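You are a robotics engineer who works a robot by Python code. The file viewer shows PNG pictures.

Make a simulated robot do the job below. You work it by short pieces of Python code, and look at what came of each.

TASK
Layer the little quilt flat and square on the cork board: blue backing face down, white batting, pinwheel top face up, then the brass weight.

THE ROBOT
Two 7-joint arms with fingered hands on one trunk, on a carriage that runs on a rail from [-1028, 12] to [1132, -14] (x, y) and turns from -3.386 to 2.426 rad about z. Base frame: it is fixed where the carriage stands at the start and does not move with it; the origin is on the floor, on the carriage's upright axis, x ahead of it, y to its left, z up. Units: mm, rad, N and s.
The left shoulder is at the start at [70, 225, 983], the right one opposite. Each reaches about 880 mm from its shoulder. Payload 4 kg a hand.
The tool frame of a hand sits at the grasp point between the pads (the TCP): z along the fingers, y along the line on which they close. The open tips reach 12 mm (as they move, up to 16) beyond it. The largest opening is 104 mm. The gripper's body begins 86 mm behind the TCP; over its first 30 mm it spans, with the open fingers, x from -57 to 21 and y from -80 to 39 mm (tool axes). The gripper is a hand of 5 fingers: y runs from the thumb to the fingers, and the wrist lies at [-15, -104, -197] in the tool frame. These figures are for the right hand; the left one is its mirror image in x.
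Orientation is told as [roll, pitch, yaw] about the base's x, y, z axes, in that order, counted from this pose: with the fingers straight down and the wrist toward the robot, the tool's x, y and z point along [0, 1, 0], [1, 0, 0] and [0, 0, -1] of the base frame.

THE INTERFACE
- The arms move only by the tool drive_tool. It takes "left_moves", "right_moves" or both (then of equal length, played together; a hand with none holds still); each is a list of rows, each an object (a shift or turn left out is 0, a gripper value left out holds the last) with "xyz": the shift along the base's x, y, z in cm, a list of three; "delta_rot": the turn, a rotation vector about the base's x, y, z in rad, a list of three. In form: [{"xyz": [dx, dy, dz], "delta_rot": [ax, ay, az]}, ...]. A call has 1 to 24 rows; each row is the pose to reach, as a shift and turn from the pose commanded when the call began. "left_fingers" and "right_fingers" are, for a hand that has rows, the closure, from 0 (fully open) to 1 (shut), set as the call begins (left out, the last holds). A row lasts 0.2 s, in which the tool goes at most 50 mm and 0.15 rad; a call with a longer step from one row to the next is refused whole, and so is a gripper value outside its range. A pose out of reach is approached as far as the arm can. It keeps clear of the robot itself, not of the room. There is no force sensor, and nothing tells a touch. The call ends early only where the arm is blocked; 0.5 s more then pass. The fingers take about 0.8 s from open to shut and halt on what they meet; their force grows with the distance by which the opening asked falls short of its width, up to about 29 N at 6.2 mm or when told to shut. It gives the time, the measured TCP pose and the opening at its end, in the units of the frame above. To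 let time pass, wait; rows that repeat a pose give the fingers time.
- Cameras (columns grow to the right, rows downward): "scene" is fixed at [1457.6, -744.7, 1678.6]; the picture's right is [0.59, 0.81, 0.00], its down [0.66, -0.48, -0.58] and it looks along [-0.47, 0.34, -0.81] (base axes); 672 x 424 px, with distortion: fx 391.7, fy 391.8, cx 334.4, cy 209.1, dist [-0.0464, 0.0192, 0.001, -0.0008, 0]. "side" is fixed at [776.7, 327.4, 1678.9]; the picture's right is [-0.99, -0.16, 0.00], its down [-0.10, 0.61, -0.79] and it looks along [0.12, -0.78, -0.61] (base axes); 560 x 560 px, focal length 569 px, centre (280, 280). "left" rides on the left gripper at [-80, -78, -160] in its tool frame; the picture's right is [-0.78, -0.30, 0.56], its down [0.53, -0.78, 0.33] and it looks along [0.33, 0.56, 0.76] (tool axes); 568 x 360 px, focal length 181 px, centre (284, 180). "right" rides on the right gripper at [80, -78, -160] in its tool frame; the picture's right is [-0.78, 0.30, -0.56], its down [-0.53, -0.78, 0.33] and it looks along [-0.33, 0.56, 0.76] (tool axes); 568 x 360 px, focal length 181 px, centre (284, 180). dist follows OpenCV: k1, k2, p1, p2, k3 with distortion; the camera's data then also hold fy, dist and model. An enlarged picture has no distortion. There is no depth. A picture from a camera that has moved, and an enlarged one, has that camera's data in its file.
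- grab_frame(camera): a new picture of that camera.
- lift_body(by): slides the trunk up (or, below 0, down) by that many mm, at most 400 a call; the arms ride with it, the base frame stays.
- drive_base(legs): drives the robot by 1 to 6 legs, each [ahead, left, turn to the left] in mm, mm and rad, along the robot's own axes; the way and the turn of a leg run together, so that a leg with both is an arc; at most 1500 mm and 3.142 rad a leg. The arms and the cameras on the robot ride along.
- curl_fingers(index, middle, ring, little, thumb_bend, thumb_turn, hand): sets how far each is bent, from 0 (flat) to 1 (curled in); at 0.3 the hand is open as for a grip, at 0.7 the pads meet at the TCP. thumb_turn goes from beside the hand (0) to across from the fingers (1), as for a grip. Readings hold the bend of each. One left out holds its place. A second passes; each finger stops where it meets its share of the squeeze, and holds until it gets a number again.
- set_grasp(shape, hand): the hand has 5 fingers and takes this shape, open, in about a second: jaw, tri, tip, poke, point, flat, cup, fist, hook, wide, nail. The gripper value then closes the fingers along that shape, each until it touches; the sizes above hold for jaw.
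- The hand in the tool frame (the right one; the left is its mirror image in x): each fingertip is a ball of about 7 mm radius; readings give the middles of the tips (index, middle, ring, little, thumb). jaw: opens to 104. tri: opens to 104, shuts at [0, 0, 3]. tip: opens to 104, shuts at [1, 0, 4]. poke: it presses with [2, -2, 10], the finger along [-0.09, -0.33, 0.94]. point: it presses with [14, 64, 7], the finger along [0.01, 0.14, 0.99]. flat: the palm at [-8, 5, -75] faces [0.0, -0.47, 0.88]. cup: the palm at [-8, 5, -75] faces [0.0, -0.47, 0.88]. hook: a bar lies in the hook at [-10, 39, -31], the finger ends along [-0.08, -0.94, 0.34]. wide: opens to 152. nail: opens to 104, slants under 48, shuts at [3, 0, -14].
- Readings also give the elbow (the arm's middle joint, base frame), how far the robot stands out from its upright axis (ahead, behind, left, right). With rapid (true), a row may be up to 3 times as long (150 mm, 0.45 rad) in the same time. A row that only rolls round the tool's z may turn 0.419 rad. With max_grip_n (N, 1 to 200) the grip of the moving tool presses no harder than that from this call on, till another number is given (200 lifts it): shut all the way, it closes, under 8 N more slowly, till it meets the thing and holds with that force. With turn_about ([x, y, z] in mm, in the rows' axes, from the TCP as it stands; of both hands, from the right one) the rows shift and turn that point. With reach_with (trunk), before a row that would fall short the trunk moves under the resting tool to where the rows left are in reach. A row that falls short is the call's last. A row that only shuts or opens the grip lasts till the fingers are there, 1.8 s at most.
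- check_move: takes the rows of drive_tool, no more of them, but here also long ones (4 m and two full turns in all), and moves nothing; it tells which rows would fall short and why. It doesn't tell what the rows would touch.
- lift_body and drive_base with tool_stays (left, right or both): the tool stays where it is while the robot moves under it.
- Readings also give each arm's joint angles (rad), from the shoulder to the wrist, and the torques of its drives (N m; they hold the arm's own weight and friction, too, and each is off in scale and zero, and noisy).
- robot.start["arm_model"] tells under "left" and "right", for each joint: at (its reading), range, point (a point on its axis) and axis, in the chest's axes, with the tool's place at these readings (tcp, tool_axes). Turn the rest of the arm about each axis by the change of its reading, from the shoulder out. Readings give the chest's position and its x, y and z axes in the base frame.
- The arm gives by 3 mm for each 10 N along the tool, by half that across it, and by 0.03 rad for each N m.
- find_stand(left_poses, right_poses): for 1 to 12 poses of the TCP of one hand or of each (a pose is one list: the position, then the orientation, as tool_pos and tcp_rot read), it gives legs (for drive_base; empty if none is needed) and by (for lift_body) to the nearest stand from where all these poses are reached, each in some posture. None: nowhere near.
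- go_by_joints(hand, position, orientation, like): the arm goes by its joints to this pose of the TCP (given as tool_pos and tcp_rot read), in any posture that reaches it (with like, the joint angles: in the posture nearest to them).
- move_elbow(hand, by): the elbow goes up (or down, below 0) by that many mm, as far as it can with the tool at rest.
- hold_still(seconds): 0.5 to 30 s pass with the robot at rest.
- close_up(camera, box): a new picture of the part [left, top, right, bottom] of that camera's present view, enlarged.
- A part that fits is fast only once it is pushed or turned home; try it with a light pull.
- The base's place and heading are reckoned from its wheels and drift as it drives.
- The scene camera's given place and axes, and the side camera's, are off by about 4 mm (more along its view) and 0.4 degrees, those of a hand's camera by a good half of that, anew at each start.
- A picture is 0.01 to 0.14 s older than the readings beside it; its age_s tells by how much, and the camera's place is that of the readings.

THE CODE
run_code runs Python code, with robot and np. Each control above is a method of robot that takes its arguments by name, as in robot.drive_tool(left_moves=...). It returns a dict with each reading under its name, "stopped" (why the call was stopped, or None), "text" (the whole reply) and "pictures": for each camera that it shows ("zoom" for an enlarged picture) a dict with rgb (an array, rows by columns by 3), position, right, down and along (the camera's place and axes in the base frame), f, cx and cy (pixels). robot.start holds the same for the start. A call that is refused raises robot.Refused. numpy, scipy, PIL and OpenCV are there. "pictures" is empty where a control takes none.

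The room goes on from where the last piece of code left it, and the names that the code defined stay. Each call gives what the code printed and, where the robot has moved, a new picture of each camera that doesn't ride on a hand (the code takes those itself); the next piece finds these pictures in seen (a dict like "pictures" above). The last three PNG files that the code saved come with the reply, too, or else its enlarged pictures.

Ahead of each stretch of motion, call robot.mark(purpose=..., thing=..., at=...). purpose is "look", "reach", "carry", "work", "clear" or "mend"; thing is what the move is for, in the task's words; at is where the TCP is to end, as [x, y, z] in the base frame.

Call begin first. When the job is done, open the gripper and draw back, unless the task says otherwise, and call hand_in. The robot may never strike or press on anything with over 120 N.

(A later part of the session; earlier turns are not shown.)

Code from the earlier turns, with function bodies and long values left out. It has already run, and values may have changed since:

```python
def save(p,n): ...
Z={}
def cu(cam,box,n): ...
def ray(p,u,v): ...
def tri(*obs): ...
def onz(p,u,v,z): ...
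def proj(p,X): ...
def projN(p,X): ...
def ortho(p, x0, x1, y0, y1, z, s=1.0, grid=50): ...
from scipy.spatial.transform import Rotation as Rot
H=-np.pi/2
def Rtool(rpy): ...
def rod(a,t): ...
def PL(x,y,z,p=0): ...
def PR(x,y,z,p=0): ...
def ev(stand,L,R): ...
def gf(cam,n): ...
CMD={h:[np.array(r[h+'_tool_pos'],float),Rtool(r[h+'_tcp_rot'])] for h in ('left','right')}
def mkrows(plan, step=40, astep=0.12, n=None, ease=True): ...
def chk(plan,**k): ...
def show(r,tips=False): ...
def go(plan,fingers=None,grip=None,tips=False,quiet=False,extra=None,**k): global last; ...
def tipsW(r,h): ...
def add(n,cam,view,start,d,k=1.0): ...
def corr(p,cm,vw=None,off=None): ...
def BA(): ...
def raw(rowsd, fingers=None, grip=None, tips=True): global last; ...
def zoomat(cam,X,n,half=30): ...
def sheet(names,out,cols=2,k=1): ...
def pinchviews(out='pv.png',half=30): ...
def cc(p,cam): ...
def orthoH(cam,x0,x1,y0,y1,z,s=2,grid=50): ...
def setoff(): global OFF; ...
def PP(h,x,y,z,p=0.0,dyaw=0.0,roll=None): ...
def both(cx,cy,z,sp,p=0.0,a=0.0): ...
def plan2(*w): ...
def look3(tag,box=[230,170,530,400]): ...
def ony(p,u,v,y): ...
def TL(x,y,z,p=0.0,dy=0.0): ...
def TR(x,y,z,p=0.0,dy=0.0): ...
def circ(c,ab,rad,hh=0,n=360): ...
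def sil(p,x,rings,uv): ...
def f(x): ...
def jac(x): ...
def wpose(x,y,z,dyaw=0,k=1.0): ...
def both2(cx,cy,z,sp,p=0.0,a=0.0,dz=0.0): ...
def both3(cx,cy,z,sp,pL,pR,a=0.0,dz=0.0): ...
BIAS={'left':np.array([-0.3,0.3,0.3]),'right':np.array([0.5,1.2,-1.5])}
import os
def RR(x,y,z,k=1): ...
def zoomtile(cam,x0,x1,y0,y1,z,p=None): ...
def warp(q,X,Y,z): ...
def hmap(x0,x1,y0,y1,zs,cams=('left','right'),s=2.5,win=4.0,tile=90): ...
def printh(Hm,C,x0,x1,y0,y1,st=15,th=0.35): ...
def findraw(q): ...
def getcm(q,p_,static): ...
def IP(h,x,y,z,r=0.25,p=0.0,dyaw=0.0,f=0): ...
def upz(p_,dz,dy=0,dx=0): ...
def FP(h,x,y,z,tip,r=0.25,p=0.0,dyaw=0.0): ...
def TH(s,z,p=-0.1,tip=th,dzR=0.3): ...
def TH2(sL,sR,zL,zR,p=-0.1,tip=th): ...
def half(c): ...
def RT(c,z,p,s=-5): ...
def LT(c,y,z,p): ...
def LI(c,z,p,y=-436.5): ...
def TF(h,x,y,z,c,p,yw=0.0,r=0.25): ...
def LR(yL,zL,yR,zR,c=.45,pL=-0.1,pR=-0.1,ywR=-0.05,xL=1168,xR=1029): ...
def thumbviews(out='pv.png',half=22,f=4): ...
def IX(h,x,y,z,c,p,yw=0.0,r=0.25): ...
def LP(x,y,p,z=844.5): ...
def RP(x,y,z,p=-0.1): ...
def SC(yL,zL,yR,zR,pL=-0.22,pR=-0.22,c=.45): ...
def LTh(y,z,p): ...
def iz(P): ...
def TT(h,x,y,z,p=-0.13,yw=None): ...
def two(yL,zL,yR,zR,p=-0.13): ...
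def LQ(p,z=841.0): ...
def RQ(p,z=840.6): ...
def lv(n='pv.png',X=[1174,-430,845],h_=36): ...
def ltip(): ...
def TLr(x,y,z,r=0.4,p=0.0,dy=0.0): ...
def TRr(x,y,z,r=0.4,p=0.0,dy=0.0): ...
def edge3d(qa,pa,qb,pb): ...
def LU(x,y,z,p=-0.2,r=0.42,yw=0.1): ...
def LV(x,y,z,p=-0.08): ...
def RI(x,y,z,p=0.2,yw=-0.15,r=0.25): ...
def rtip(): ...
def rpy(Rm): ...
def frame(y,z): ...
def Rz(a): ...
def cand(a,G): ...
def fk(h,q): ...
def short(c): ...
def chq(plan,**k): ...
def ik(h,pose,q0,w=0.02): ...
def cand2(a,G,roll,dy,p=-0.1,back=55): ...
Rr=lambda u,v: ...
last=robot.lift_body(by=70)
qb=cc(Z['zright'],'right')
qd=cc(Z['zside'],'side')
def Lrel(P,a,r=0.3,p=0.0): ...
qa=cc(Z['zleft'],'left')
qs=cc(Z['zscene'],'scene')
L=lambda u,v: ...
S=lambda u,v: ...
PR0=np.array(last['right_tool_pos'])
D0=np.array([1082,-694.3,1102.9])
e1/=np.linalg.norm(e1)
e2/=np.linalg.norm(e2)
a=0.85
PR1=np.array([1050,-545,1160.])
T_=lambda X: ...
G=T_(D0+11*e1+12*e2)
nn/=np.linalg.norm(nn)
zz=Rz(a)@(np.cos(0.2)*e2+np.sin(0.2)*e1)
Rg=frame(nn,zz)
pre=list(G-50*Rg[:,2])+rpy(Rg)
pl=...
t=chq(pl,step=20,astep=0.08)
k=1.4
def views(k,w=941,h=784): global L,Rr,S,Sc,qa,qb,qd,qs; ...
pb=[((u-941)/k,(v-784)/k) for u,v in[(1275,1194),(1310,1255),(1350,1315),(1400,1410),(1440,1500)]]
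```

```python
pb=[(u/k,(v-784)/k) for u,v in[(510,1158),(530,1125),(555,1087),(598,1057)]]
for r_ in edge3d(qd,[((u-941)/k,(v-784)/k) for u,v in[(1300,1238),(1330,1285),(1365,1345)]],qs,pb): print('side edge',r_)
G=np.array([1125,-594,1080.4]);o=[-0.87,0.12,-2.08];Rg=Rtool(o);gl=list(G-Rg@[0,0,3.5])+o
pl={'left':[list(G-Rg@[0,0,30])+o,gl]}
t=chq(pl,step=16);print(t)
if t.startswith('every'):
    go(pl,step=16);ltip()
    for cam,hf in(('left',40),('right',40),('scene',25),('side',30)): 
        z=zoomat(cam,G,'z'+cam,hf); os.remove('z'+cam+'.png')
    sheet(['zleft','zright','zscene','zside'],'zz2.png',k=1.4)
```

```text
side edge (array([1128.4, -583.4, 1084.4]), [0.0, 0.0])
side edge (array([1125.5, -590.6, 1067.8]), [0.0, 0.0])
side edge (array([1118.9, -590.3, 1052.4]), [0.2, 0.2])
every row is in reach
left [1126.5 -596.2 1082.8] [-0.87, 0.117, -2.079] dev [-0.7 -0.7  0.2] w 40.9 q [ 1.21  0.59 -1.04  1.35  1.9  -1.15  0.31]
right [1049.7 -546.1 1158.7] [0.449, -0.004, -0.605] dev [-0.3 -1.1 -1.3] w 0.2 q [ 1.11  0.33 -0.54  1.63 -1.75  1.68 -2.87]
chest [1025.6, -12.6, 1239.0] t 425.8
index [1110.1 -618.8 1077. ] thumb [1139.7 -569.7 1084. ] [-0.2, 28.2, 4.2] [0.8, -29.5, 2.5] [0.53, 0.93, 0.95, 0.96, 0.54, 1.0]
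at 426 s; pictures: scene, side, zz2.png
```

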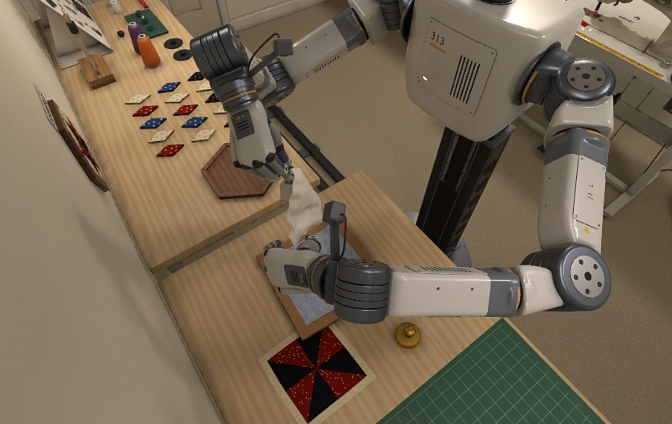

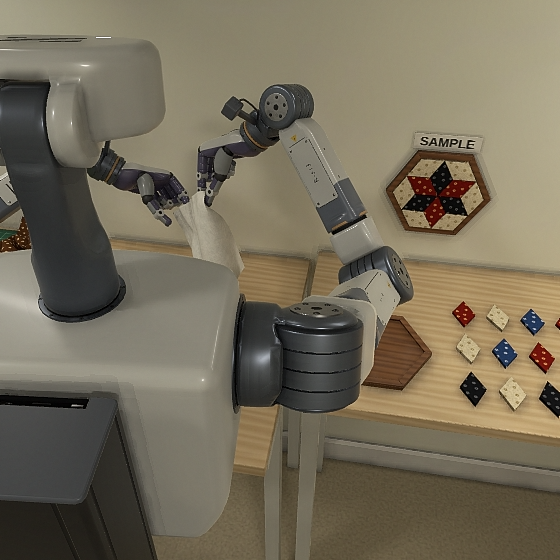

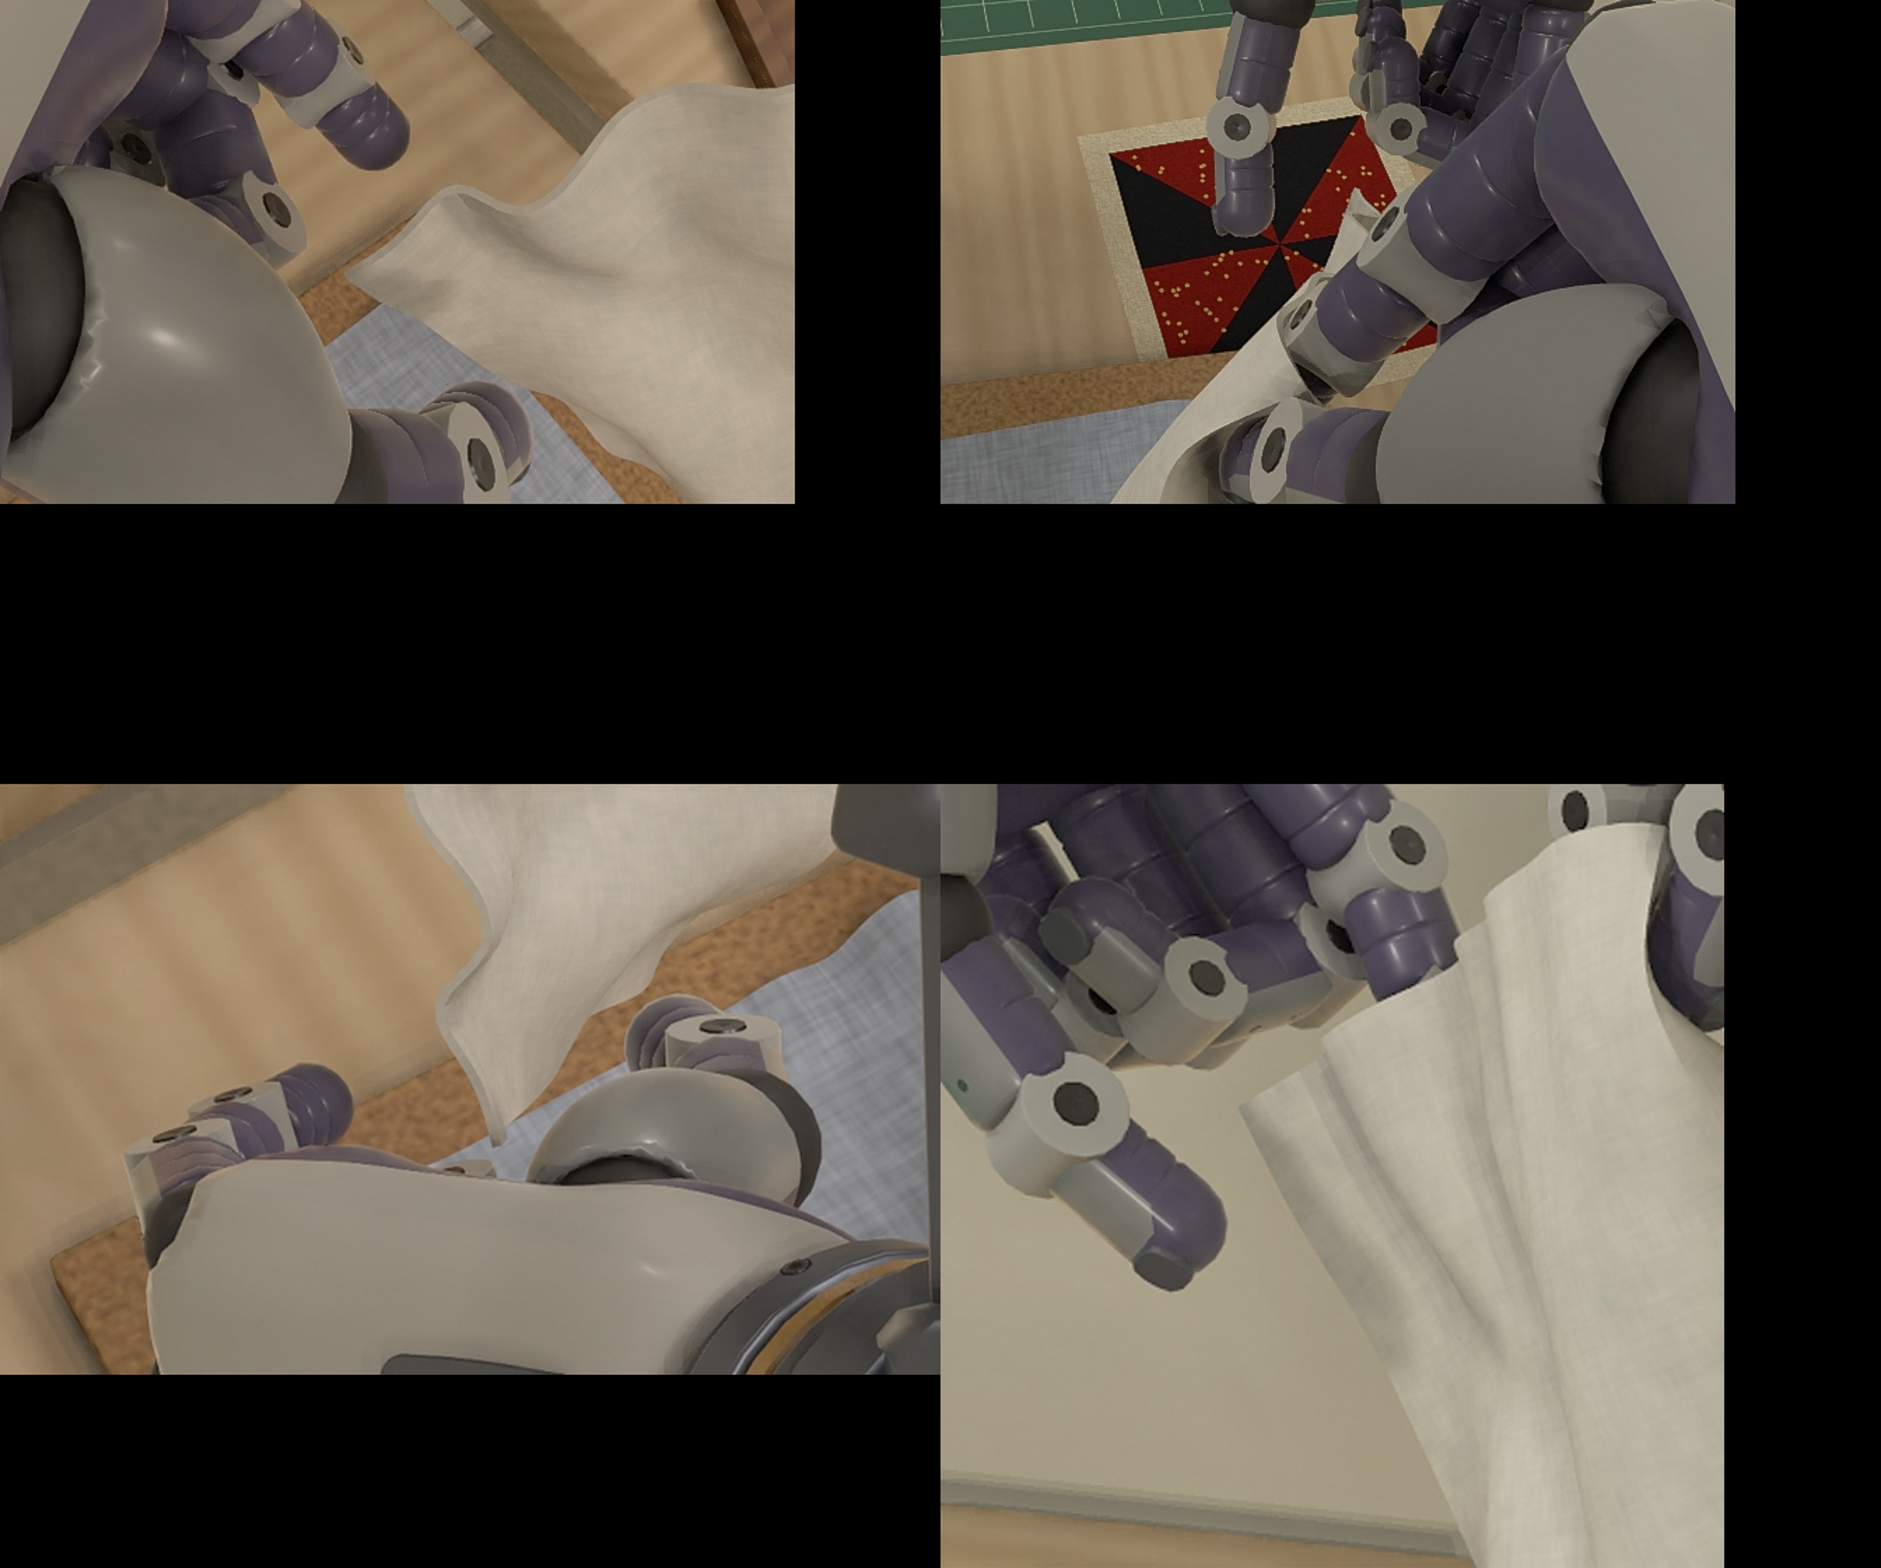

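```python
views(1.4)
Dd=tri(L(346,274),Rr(1355,189),Sc(498,1145),S(1240,1107));print('D',Dd)
e1=np.array([-0.87,0.1,0.48]);e2=np.array([-0.5,0.28,-0.82])
Rl=Rtool(last['left_tcp_rot']);Pm=np.array(last['left_tool_pos'])+Rl@[0,-0.7,3.5]
co=np.linalg.solve(np.stack([e1,e2,Rl[:,1]],1),Pm-Dd[0]);print('pinch along edges, off-plane',co)
sh=(10.5-co[0])*e1+(12-co[1])*e2-co[2]*Rl[:,1];print(sh)
if np.linalg.norm(sh)<8:
    gl=list(np.array(gl[:3])+sh)+gl[3:]
    raw({'left':[gl]*8},fingers={'left':1.0},grip=10);ltip()
    for cam,hf in(('left',40),('right',40),('scene',25),('side',30)): 
        z=zoomat(cam,G,'z'+cam,hf); os.remove('z'+cam+'.png')
    sheet(['zleft','zright','zscene','zside'],'zz3.png',k=1.0)
```

```text
D (array([1138.3, -600.5, 1087. ]), [1.0, 1.1, 1.6, 1.3])
pinch along edges, off-plane [ 9.15 13.4  -2.04]
[-1.46 -2.03  1.56]
left [1125.9 -597.2 1082.8] [-0.87, 0.117, -2.079] dev [ 0.2  0.4 -1.4] w 0.0 q [ 1.21  0.58 -1.04  1.35  1.9  -1.15  0.31]
   tool [[-2.0, 3.3, 3.3], [7.7, -3.4, -50.6], [25.0, -6.4, -58.5], [35.7, -8.5, -65.4], [0.8, -11.6, 4.6]] bend [0.69, 0.95, 0.97, 0.98, 0.7, 1.0]
   index [1121.  -598.1 1081.8] thumb [1129.1 -585.3 1080.6] others z [1109.8 1102.  1098.6] tau [15.59 -1.82  8.99  2.15  0.57  1.07 -0.22]
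right [1049.8 -546.1 1158.7] [0.449, -0.003, -0.603] dev [-0.2 -1.1 -1.3] w 0.2 q [ 1.11  0.33 -0.54  1.63 -1.75  1.68 -2.87]
   tool [[1.3, 6.5, 5.0], [-8.7, -1.4, -58.4], [-25.9, -4.4, -65.8], [-37.7, -5.3, -72.4], [0.1, -6.7, 4.0]] bend [0.66, 1.0, 1.0, 1.0, 0.7, 1.0]
   index [1057.1 -547.  1154.8] thumb [1045.3 -540.8 1155.1] others z [1207.5 1206.7 1207.5] tau [15.68  0.31  4.29  3.04  0.29 -0.62 -0.01]
chest [1025.7, -12.6, 1239.0] t 428.1
index [1121.  -598.1 1081.8] thumb [1129.1 -585.3 1080.6] [-2.0, 3.3, 3.3] [0.8, -11.6, 4.6] [0.69, 0.95, 0.97, 0.98, 0.7, 1.0]
at 431 s; pictures: scene, side, zz3.png
```

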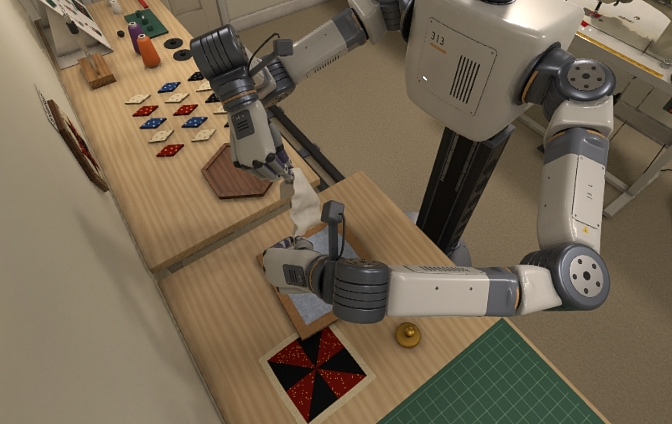

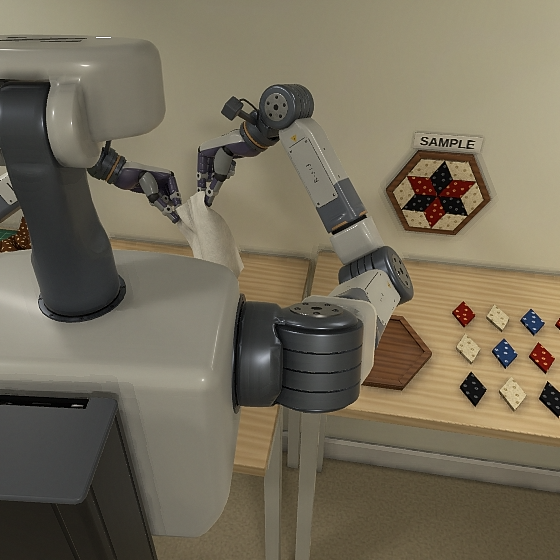

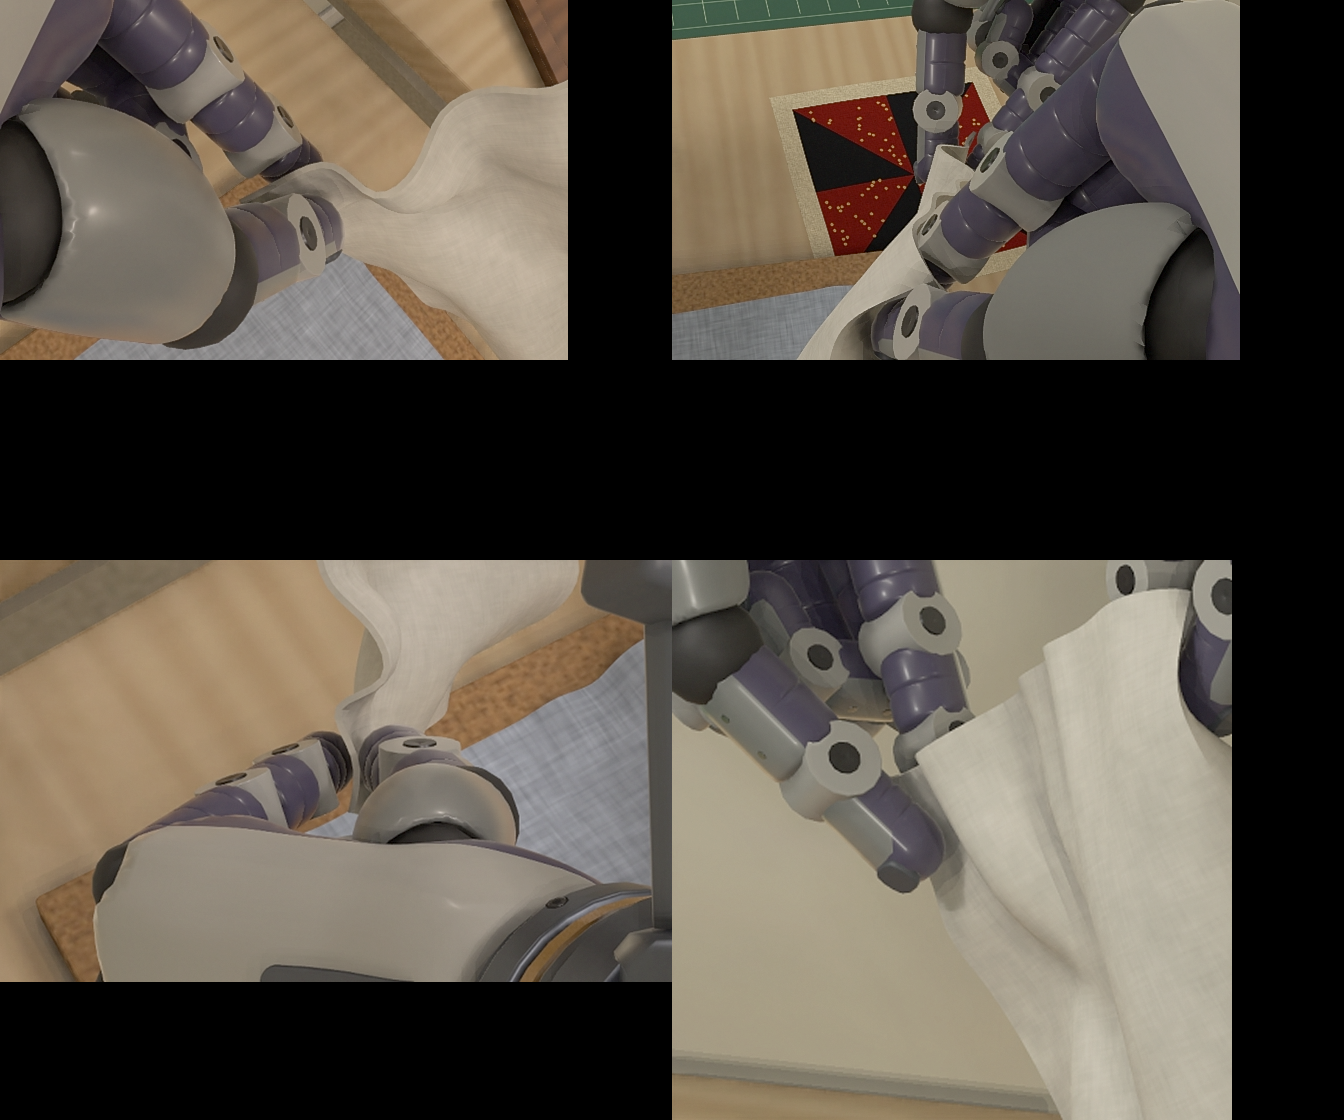

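```python
th=-0.07
tpL=np.array([-0.6,-4,4.]);tpR=np.array([0.7,0,4.5])
def PL_(x,y,z,r=0.25,p=0.0,yw=0.0):
    o=[-r,p,H+th+yw];return list(np.array([x,y,z])-Rtool(o)@tpL-BIAS['left'])+o
def PR_(x,y,z,r=0.0,p=0.0,yw=0.0):
    o=[r,p,H+th+yw];return list(np.array([x,y,z])-Rtool(o)@tpR-BIAS['right'])+o
pl={'left':[PL_(1148,-590,1088,0.62,0.08,-0.28),PL_(1166,-578,1088,0.4,0.04,-0.12),PL_(1175,-570,1085,0.25,0,0)],
    'right':[PR_(1040,-550,1130,0.27,0,0.68),PR_(1027,-556,1103,0.08,0,0.3),PR_(1021,-559,1085,-0.1,0,0)]}
t=chq(pl,step=16,astep=0.08);print(t)
robot.mark(purpose='carry',thing='white batting',at=[1098,-565,1085])
if t.startswith('every'):
    go(pl,step=16,astep=0.08,tips=True);print(last['right_elbow'],last['left_elbow'])
    X=np.array([1098,-565,1020])
    for cam,hf in(('left',100),('right',100),('scene',70),('side',70)): 
        z=zoomat(cam,X,'z'+cam,hf); os.remove('z'+cam+'.png')
    sheet(['zleft','zright','zscene','zside'],'zz4.png',k=1.4)
```

```text
every row is in reach
left [1175.6 -573.2 1088.9] [-0.252, -0.001, -1.646] dev [-1.   1.2  0.5] w 0.0 q [ 1.43  0.76 -1.28  1.9   1.13 -1.22  1.05]
   tool [[-2.3, 3.1, 4.0], [8.2, -1.4, -59.0], [24.3, -4.1, -66.1], [37.3, -6.0, -69.2], [2.0, -11.2, 3.6]] bend [0.69, 1.0, 1.0, 1.0, 0.7, 1.0]
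   index [1172.2 -576.1 1085.6] thumb [1177.5 -562.1 1084.9] others z [1144.  1146.8 1146.6] tau [13.09 -1.72  9.62  0.01 -0.58  0.98 -0.25]
right [1019.7 -560.2 1090.6] [-0.1, 0.003, -1.639] dev [-0.6 -0.  -0.4] w 0.2 q [ 1.36  0.38 -1.19  1.89 -2.37  1.95 -1.81]
   tool [[1.1, 5.8, 5.4], [-8.7, -1.4, -58.4], [-25.9, -4.4, -65.8], [-37.7, -5.3, -72.4], [-0.4, -6.2, 4.3]] bend [0.67, 1.0, 1.0, 1.0, 0.7, 1.0]
   index [1019.9 -566.  1085.1] thumb [1019.3 -553.9 1086.4] others z [1149.6 1158.7 1166.4] tau [15.1  -0.59  5.79  0.53 -0.85  0.19 -0.01]
chest [1025.6, -11.3, 1239.4] t 438.9
[732.3, -429.2, 1181.9] [1499.9, -293.7, 1208.7]
at 440 s; pictures: scene, side, zz4.png
```

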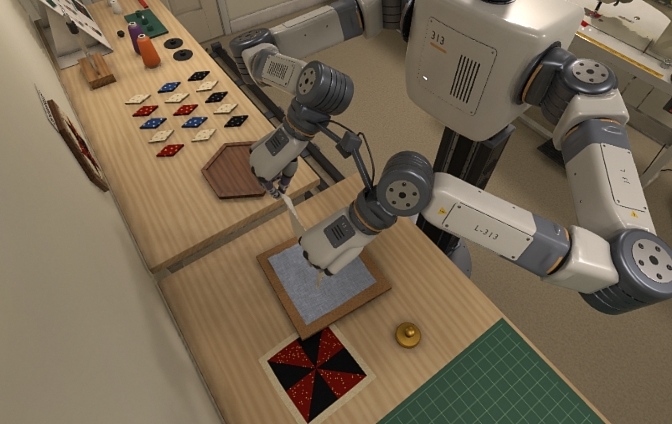

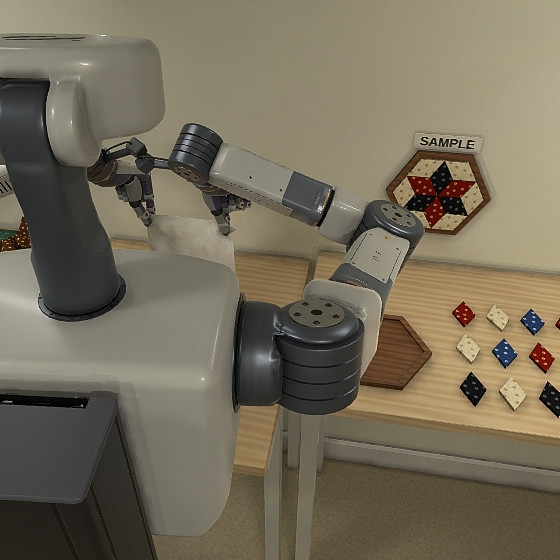

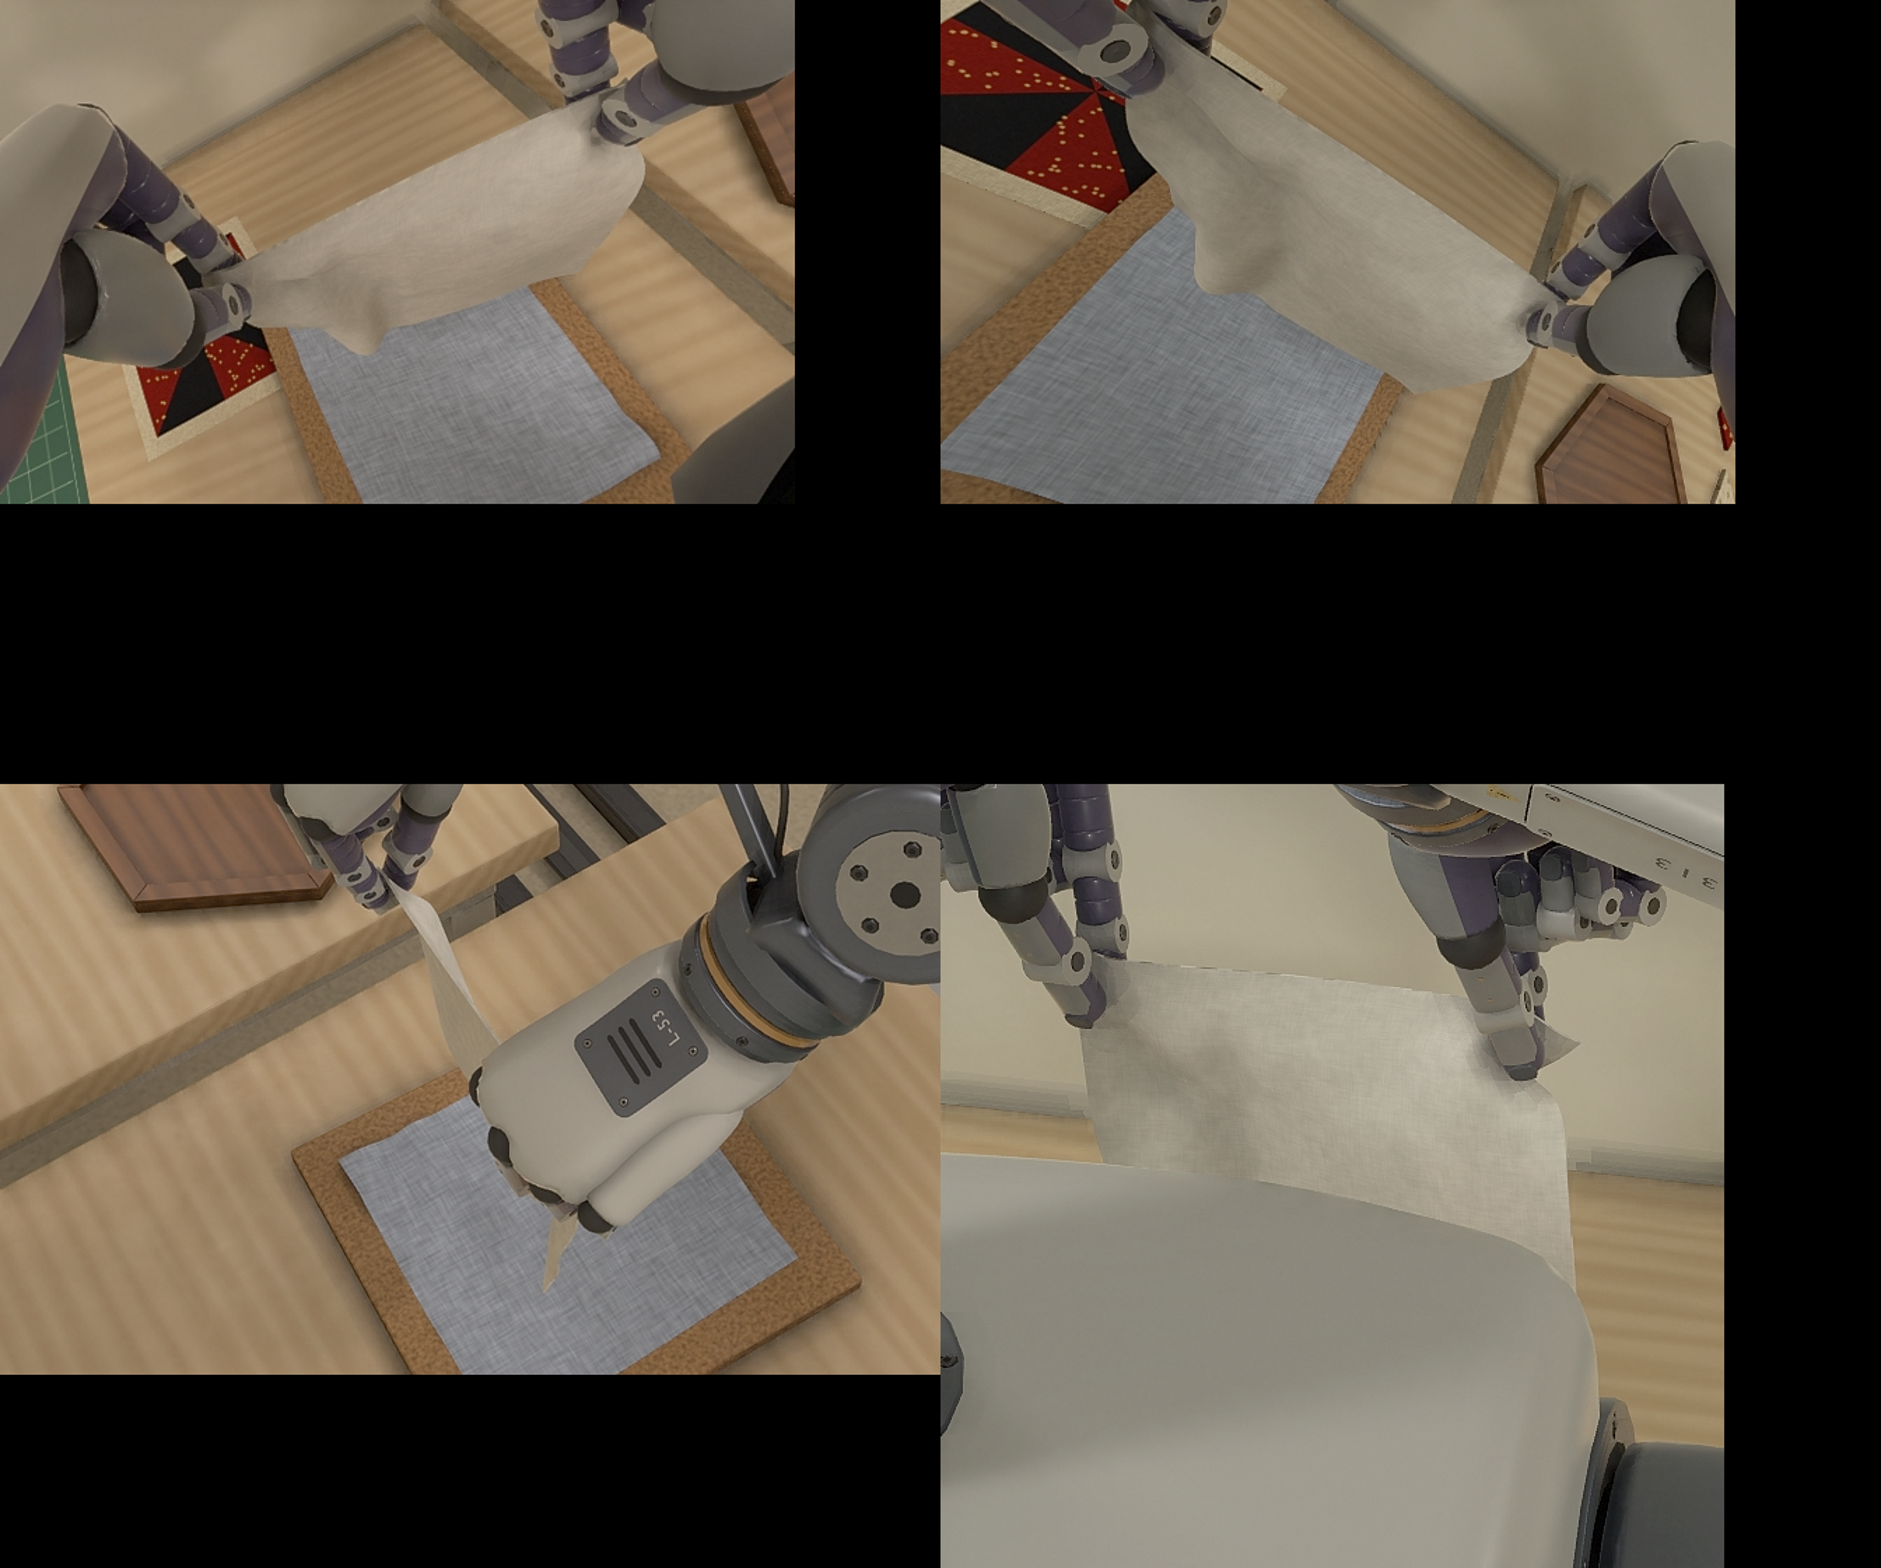

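```python
for cam,X,hf in(('left',[1130,-570,920],45),('right',[1130,-570,920],45)): 
    z=zoomat(cam,X,'z'+cam,hf); os.remove('z'+cam+'.png')
z=zoomat('scene',[1170,-570,915],'zscene',30);os.remove('zscene.png')
sheet(['zleft','zright','zscene'],'zz5.png',k=1.5)
```

```text
at 440 s; pictures: none, as the robot has not moved
```

View /workdir/runs/start0/zz5.png

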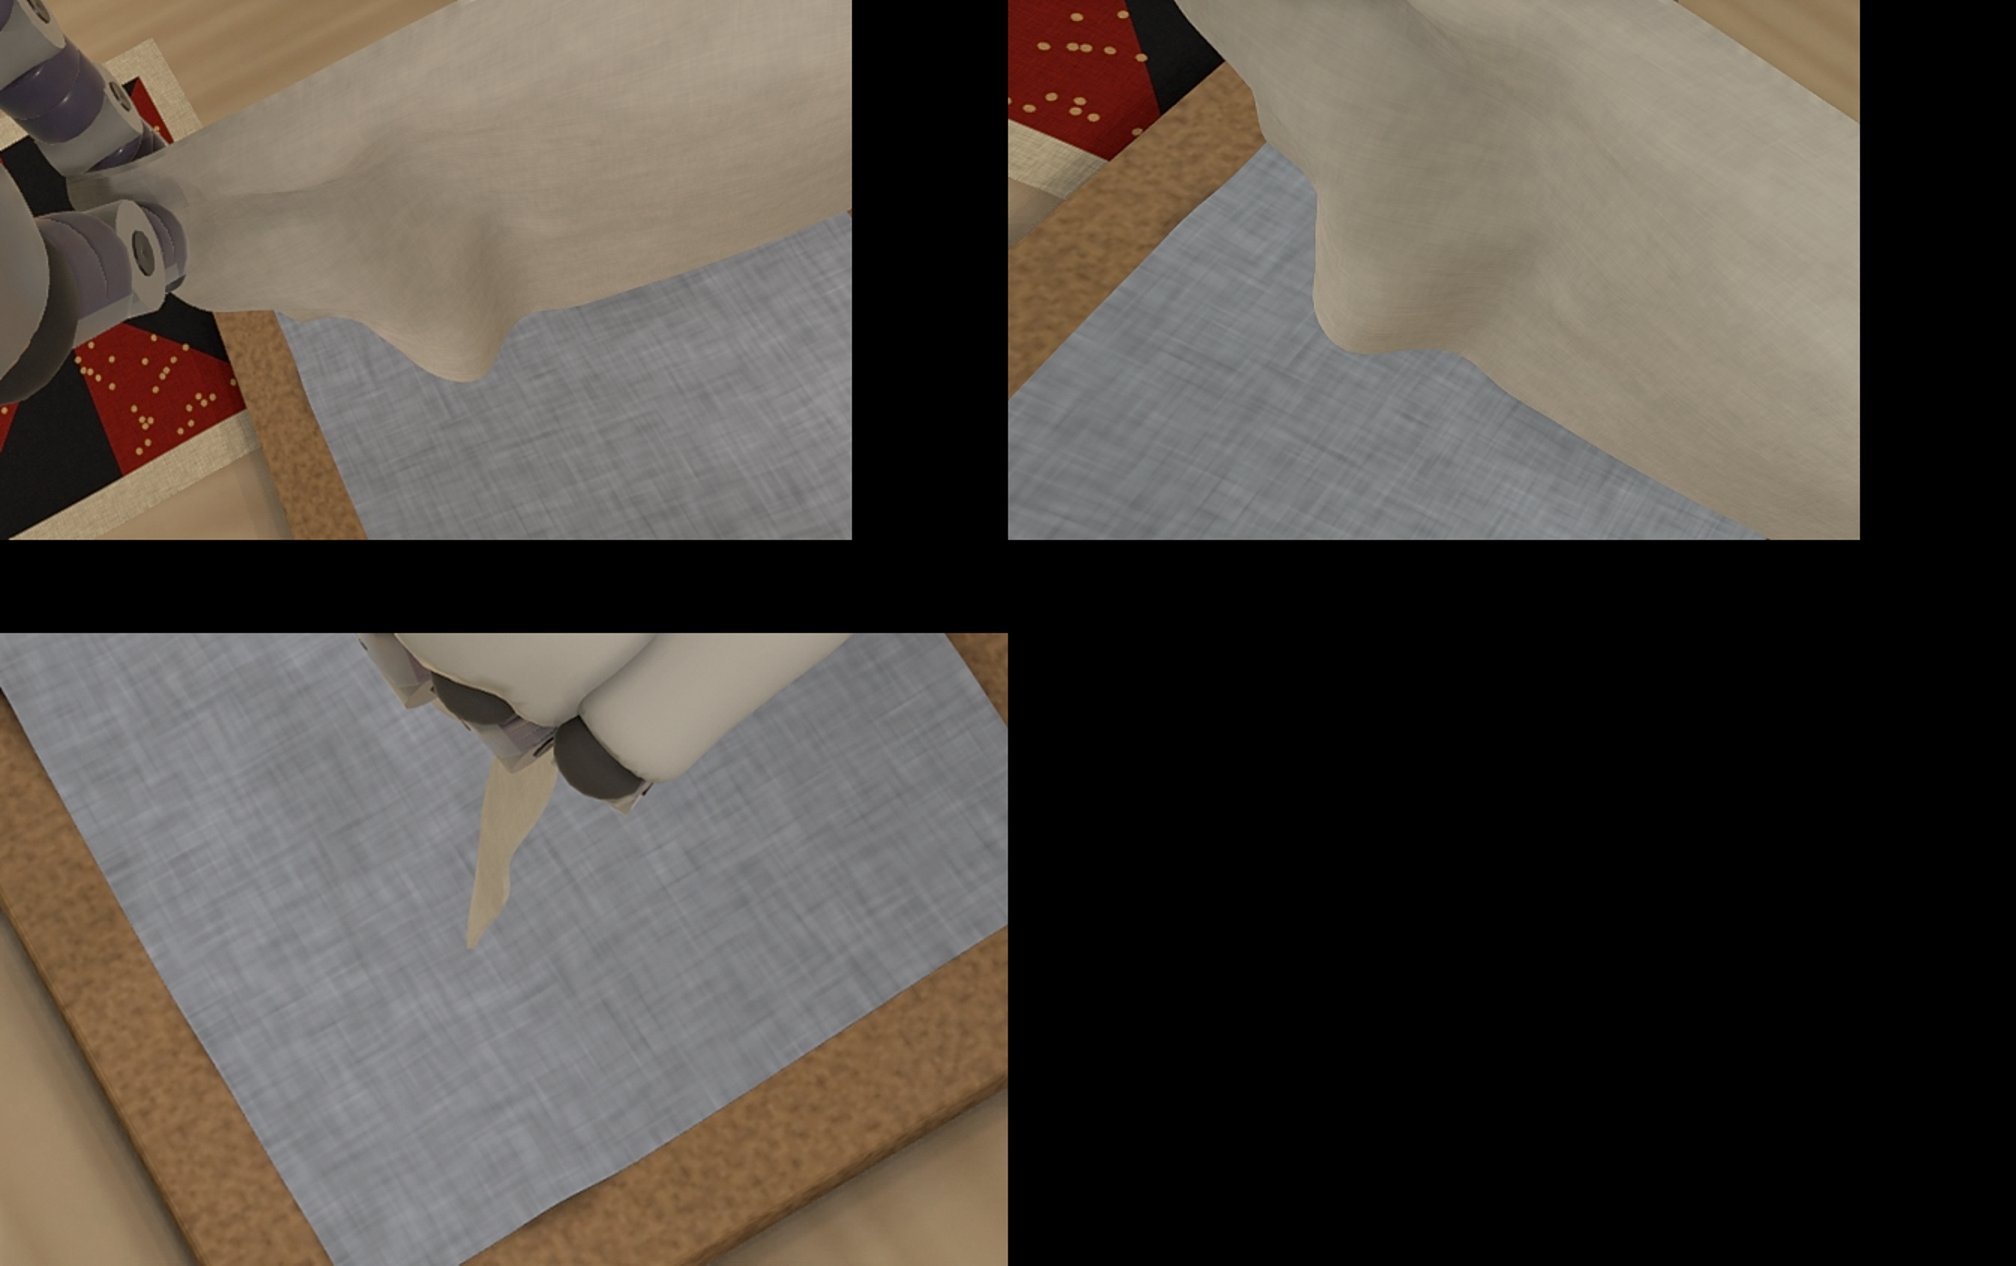

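```python
k=1.5
qa=cc(Z['zleft'],'left');qb=cc(Z['zright'],'right');qs=cc(Z['zscene'],'scene')
L=lambda u,v:(qa,u/k,v/k);Rr=lambda u,v:(qb,(u-1008)/k,v/k);Sc=lambda u,v:(qs,u/k,(v-633)/k)
print('bump',tri(L(470,382),Rr(1335,342)))
print('valley',tri(L(525,316),Rr(1450,350)))
print('left valley',tri(L(350,318),Rr(1316,190)))
print('A',tri(Rr(1254,92),Sc(470,948)),tri(L(275,310),Sc(470,948)))
for z in(910,915,920): print(z,onz(qs,470/k,(948-633)/k,z),'mid',onz(qa,800/k,232/k,z),onz(qb,(1700-1008)/k,505/k,z))
for cam,X,hf in(('left',[1020,-560,1000],60),('right',[1010,-560,950],60)): 
    z=zoomat(cam,X,'y'+cam,hf); os.remove('y'+cam+'.png')
sheet(['yleft','yright'],'zz6.png',k=1.5)
```

```text
bump (array([1138.2, -543.2,  917.6]), [0.2, 0.2])
valley (array([1116.8, -549. ,  933.6]), [0.5, 0.5])
left valley (array([1159.7, -571.6,  925.2]), [0.1, 0.1])
A (array([1175.4, -581.2,  948.2]), [3.2, 3.2]) (array([1174.5, -580.7,  945.6]), [3.2, 3.2])
910 [1158.3 -574.9  910. ] mid [1037.4 -540.9  910. ] [1042.2 -541.6  910. ]
915 [1160.2 -576.1  915. ] mid [1038.9 -540.2  915. ] [1043.4 -540.8  915. ]
920 [1162.2 -577.2  920. ] mid [1040.4 -539.6  920. ] [1044.6 -539.9  920. ]
at 440 s; pictures: zz6.png
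```

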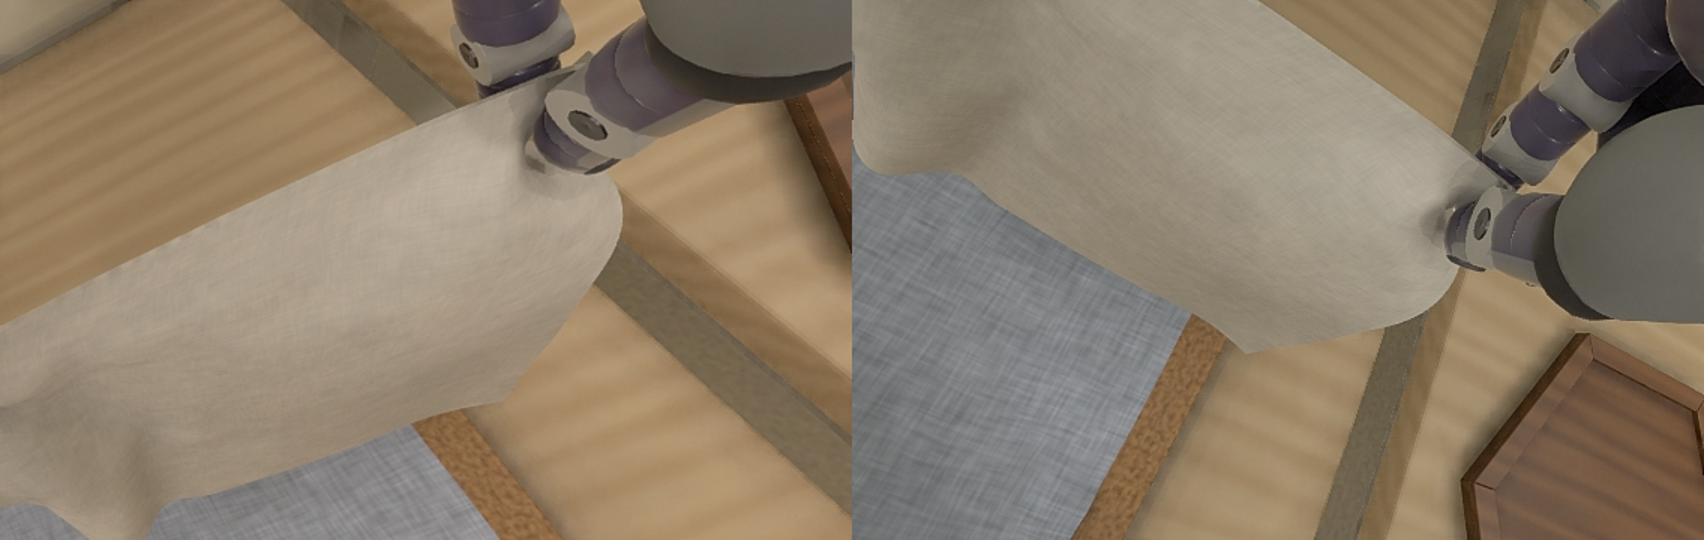

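View /workdir/runs/start0/zz6.png

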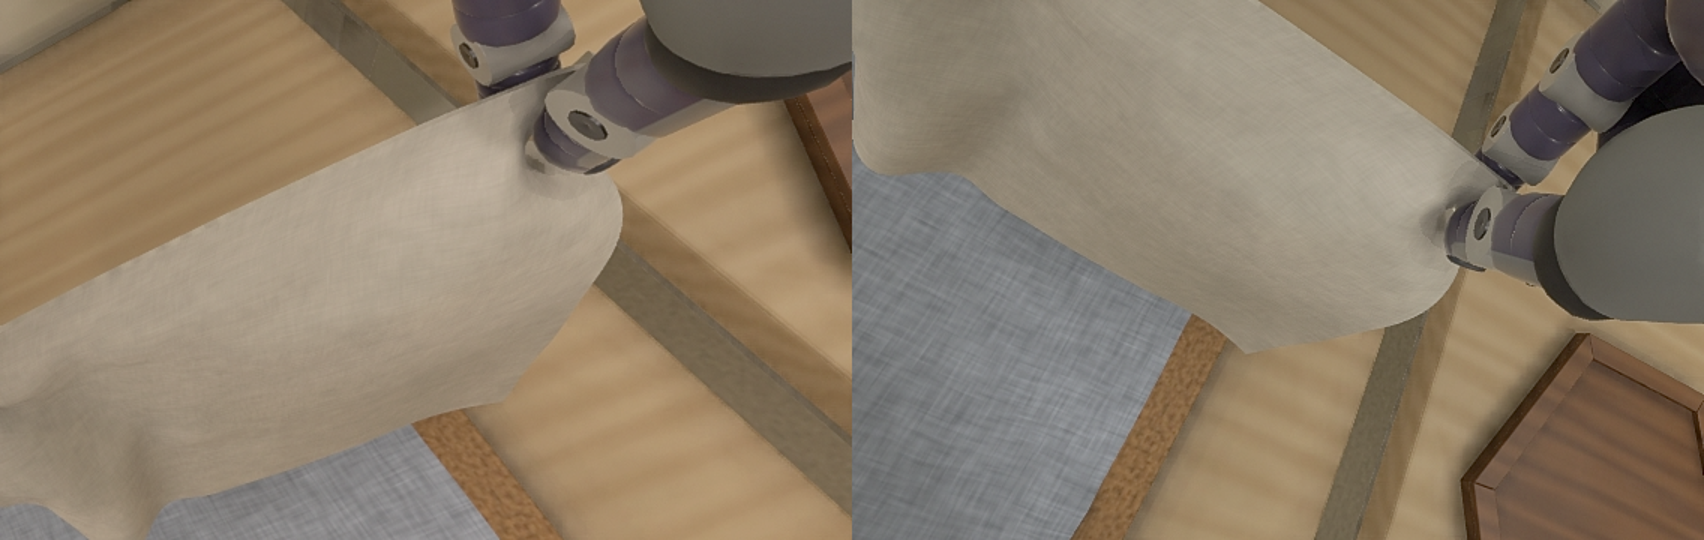

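```python
k=1.5
print('B',tri((cc(Z['yleft'],'left'),503/k,402/k),(cc(Z['yright'],'right'),(1246-852)/k,353/k)))
from scipy.optimize import minimize
def elast(L,Lg,h,thc,D=None,n=36,x0=None):
    ds=L/n
    def zz(t): return h-np.cumsum(np.sin(t))*ds      # from the pinch down
    def E(t):
        b=np.diff(np.r_[thc,t]);wt=np.r_[2,np.ones(n-1)];z=zz(t)
        e=0.5*np.sum(wt*b*b)/ds*Lg**3+np.sum(z[:-1])*ds+0.5*z[-1]*ds+0.5*30*ds*np.sum(np.minimum(z,0)**2)
        g=np.zeros(n);gb=wt*b/ds*Lg**3;g+=gb;g[:-1]-=gb[1:]
        fz=np.r_[np.ones(n-1),0.5]*ds+30*ds*np.minimum(z,0);g+=-np.cos(t)*ds*np.cumsum(fz[::-1])[::-1]
        if D is not None:
            dx=np.sum(np.cos(t))*ds-D;e+=0.5*500*dx*dx;g+=-500*dx*np.sin(t)*ds
        return e,g
    t0=np.linspace(thc,0,n) if x0 is None else x0
    r=minimize(E,t0,jac=True,method='L-BFGS-B',options={'maxiter':5000,'maxfun':20000,'ftol':1e-14,'gtol':1e-7});t=r.x
    Dd=np.sum(np.cos(t))*ds;N=-np.sum(30*ds*np.minimum(zz(t),0));Fx=0 if D is None else -500*(Dd-D)
    return Dd,N,Fx,t
for Lg in(30,40,50,60):
    for thc in(1.5,1.2):
        print(Lg,thc,[ (h,int(round(elast(173,Lg,h,thc)[0]))) for h in(180,170,165,155,140,120,100,80,60,45,30,20)])
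```

```text
B (array([1001.6, -531.4,  928.8]), [0.1, 0.1])
30 1.5 [(180, 1), (170, 20), (165, 33), (155, 47), (140, 60), (120, 79), (100, 99), (80, 118), (60, 136), (45, 147), (30, 157), (20, 163)]
30 1.2 [(180, 5), (170, 23), (165, 36), (155, 51), (140, 64), (120, 83), (100, 104), (80, 123), (60, 140), (45, 151), (30, 160), (20, 165)]
40 1.5 [(180, 2), (170, 23), (165, 38), (155, 55), (140, 71), (120, 87), (100, 106), (80, 123), (60, 139), (45, 149), (30, 158), (20, 163)]
40 1.2 [(180, 8), (170, 27), (165, 43), (155, 61), (140, 78), (120, 94), (100, 112), (80, 129), (60, 144), (45, 153), (30, 161), (20, 165)]
50 1.5 [(180, 2), (170, 26), (165, 42), (155, 61), (140, 80), (120, 96), (100, 111), (80, 127), (60, 141), (45, 150), (30, 158), (20, 163)]
50 1.2 [(180, 12), (170, 29), (165, 48), (155, 68), (140, 88), (120, 104), (100, 118), (80, 133), (60, 146), (45, 154), (30, 161), (20, 165)]
60 1.5 [(180, 3), (170, 27), (165, 44), (155, 65), (140, 84), (120, 102), (100, 115), (80, 129), (60, 142), (45, 150), (30, 158), (20, 163)]
60 1.2 [(180, 17), (170, 29), (165, 50), (155, 72), (140, 93), (120, 111), (100, 123), (80, 136), (60, 147), (45, 155), (30, 161), (20, 165)]
at 440 s; pictures: none, as the robot has not moved
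```

```python
pl={'left':[PL_(1172,-605,1058,0.25,-0.12,0),PL_(1171.5,-626,1013,0.25,-0.25,0)],
    'right':[PR_(1018.5,-597,1052,-0.1,-0.12,0),PR_(1018,-620,1003,-0.1,-0.25,0)]}
t=chq(pl,step=16,astep=0.08);print(t)
robot.mark(purpose='carry',thing='white batting',at=[1095,-623,1008])
if t.startswith('every'):
    go(pl,step=16,astep=0.08,tips=True);print(last['right_elbow'],last['left_elbow'])
    X=np.array([1092,-612,850])
    for cam,hf in(('left',62),('right',62),('scene',55),('side',60)): 
        z=zoomat(cam,X,'z'+cam,hf); os.remove('z'+cam+'.png')
    sheet(['zleft','zright','zscene','zside'],'zz7.png',k=1.4)
```

```text
every row is in reach
left [1172.6 -630.1 1018. ] [-0.248, -0.251, -1.644] dev [-0.6 -0.7  0.7] w 0.0 q [ 1.24  0.75 -1.34  1.84  0.69 -0.92  1.15]
   tool [[-2.3, 3.1, 4.0], [8.2, -1.4, -59.0], [24.3, -4.1, -66.1], [37.3, -6.0, -69.2], [2.0, -11.2, 3.6]] bend [0.69, 1.0, 1.0, 1.0, 0.7, 1.0]
   index [1169.1 -633.7 1015.6] thumb [1174.4 -620.3 1011.4] others z [1071.1 1073.3 1072.6] tau [13.2  -0.99  9.44  1.18 -0.73  1.03 -0.2 ]
right [1016.3 -619.8 1008.5] [-0.098, -0.248, -1.642] dev [-1.   0.3 -0.4] w 0.2 q [ 1.42  0.43 -1.59  1.83 -2.62  1.62 -1.6 ]
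   tool [[1.1, 5.8, 5.4], [-8.7, -1.4, -58.4], [-25.9, -4.4, -65.8], [-37.7, -5.3, -72.4], [-0.4, -6.2, 4.3]] bend [0.67, 1.0, 1.0, 1.0, 0.7, 1.0]
   index [1016.4 -626.8 1004.6] thumb [1015.8 -614.8 1002.9] others z [1065.3 1073.4 1080.6] tau [14.85 -0.23  6.62  0.36 -1.03  0.26 -0.01]
chest [1024.6, -13.1, 1239.2] t 442.2
[713.9, -427.6, 1192.8] [1495.0, -285.9, 1157.6]
at 443 s; pictures: scene, side, zz7.png
```

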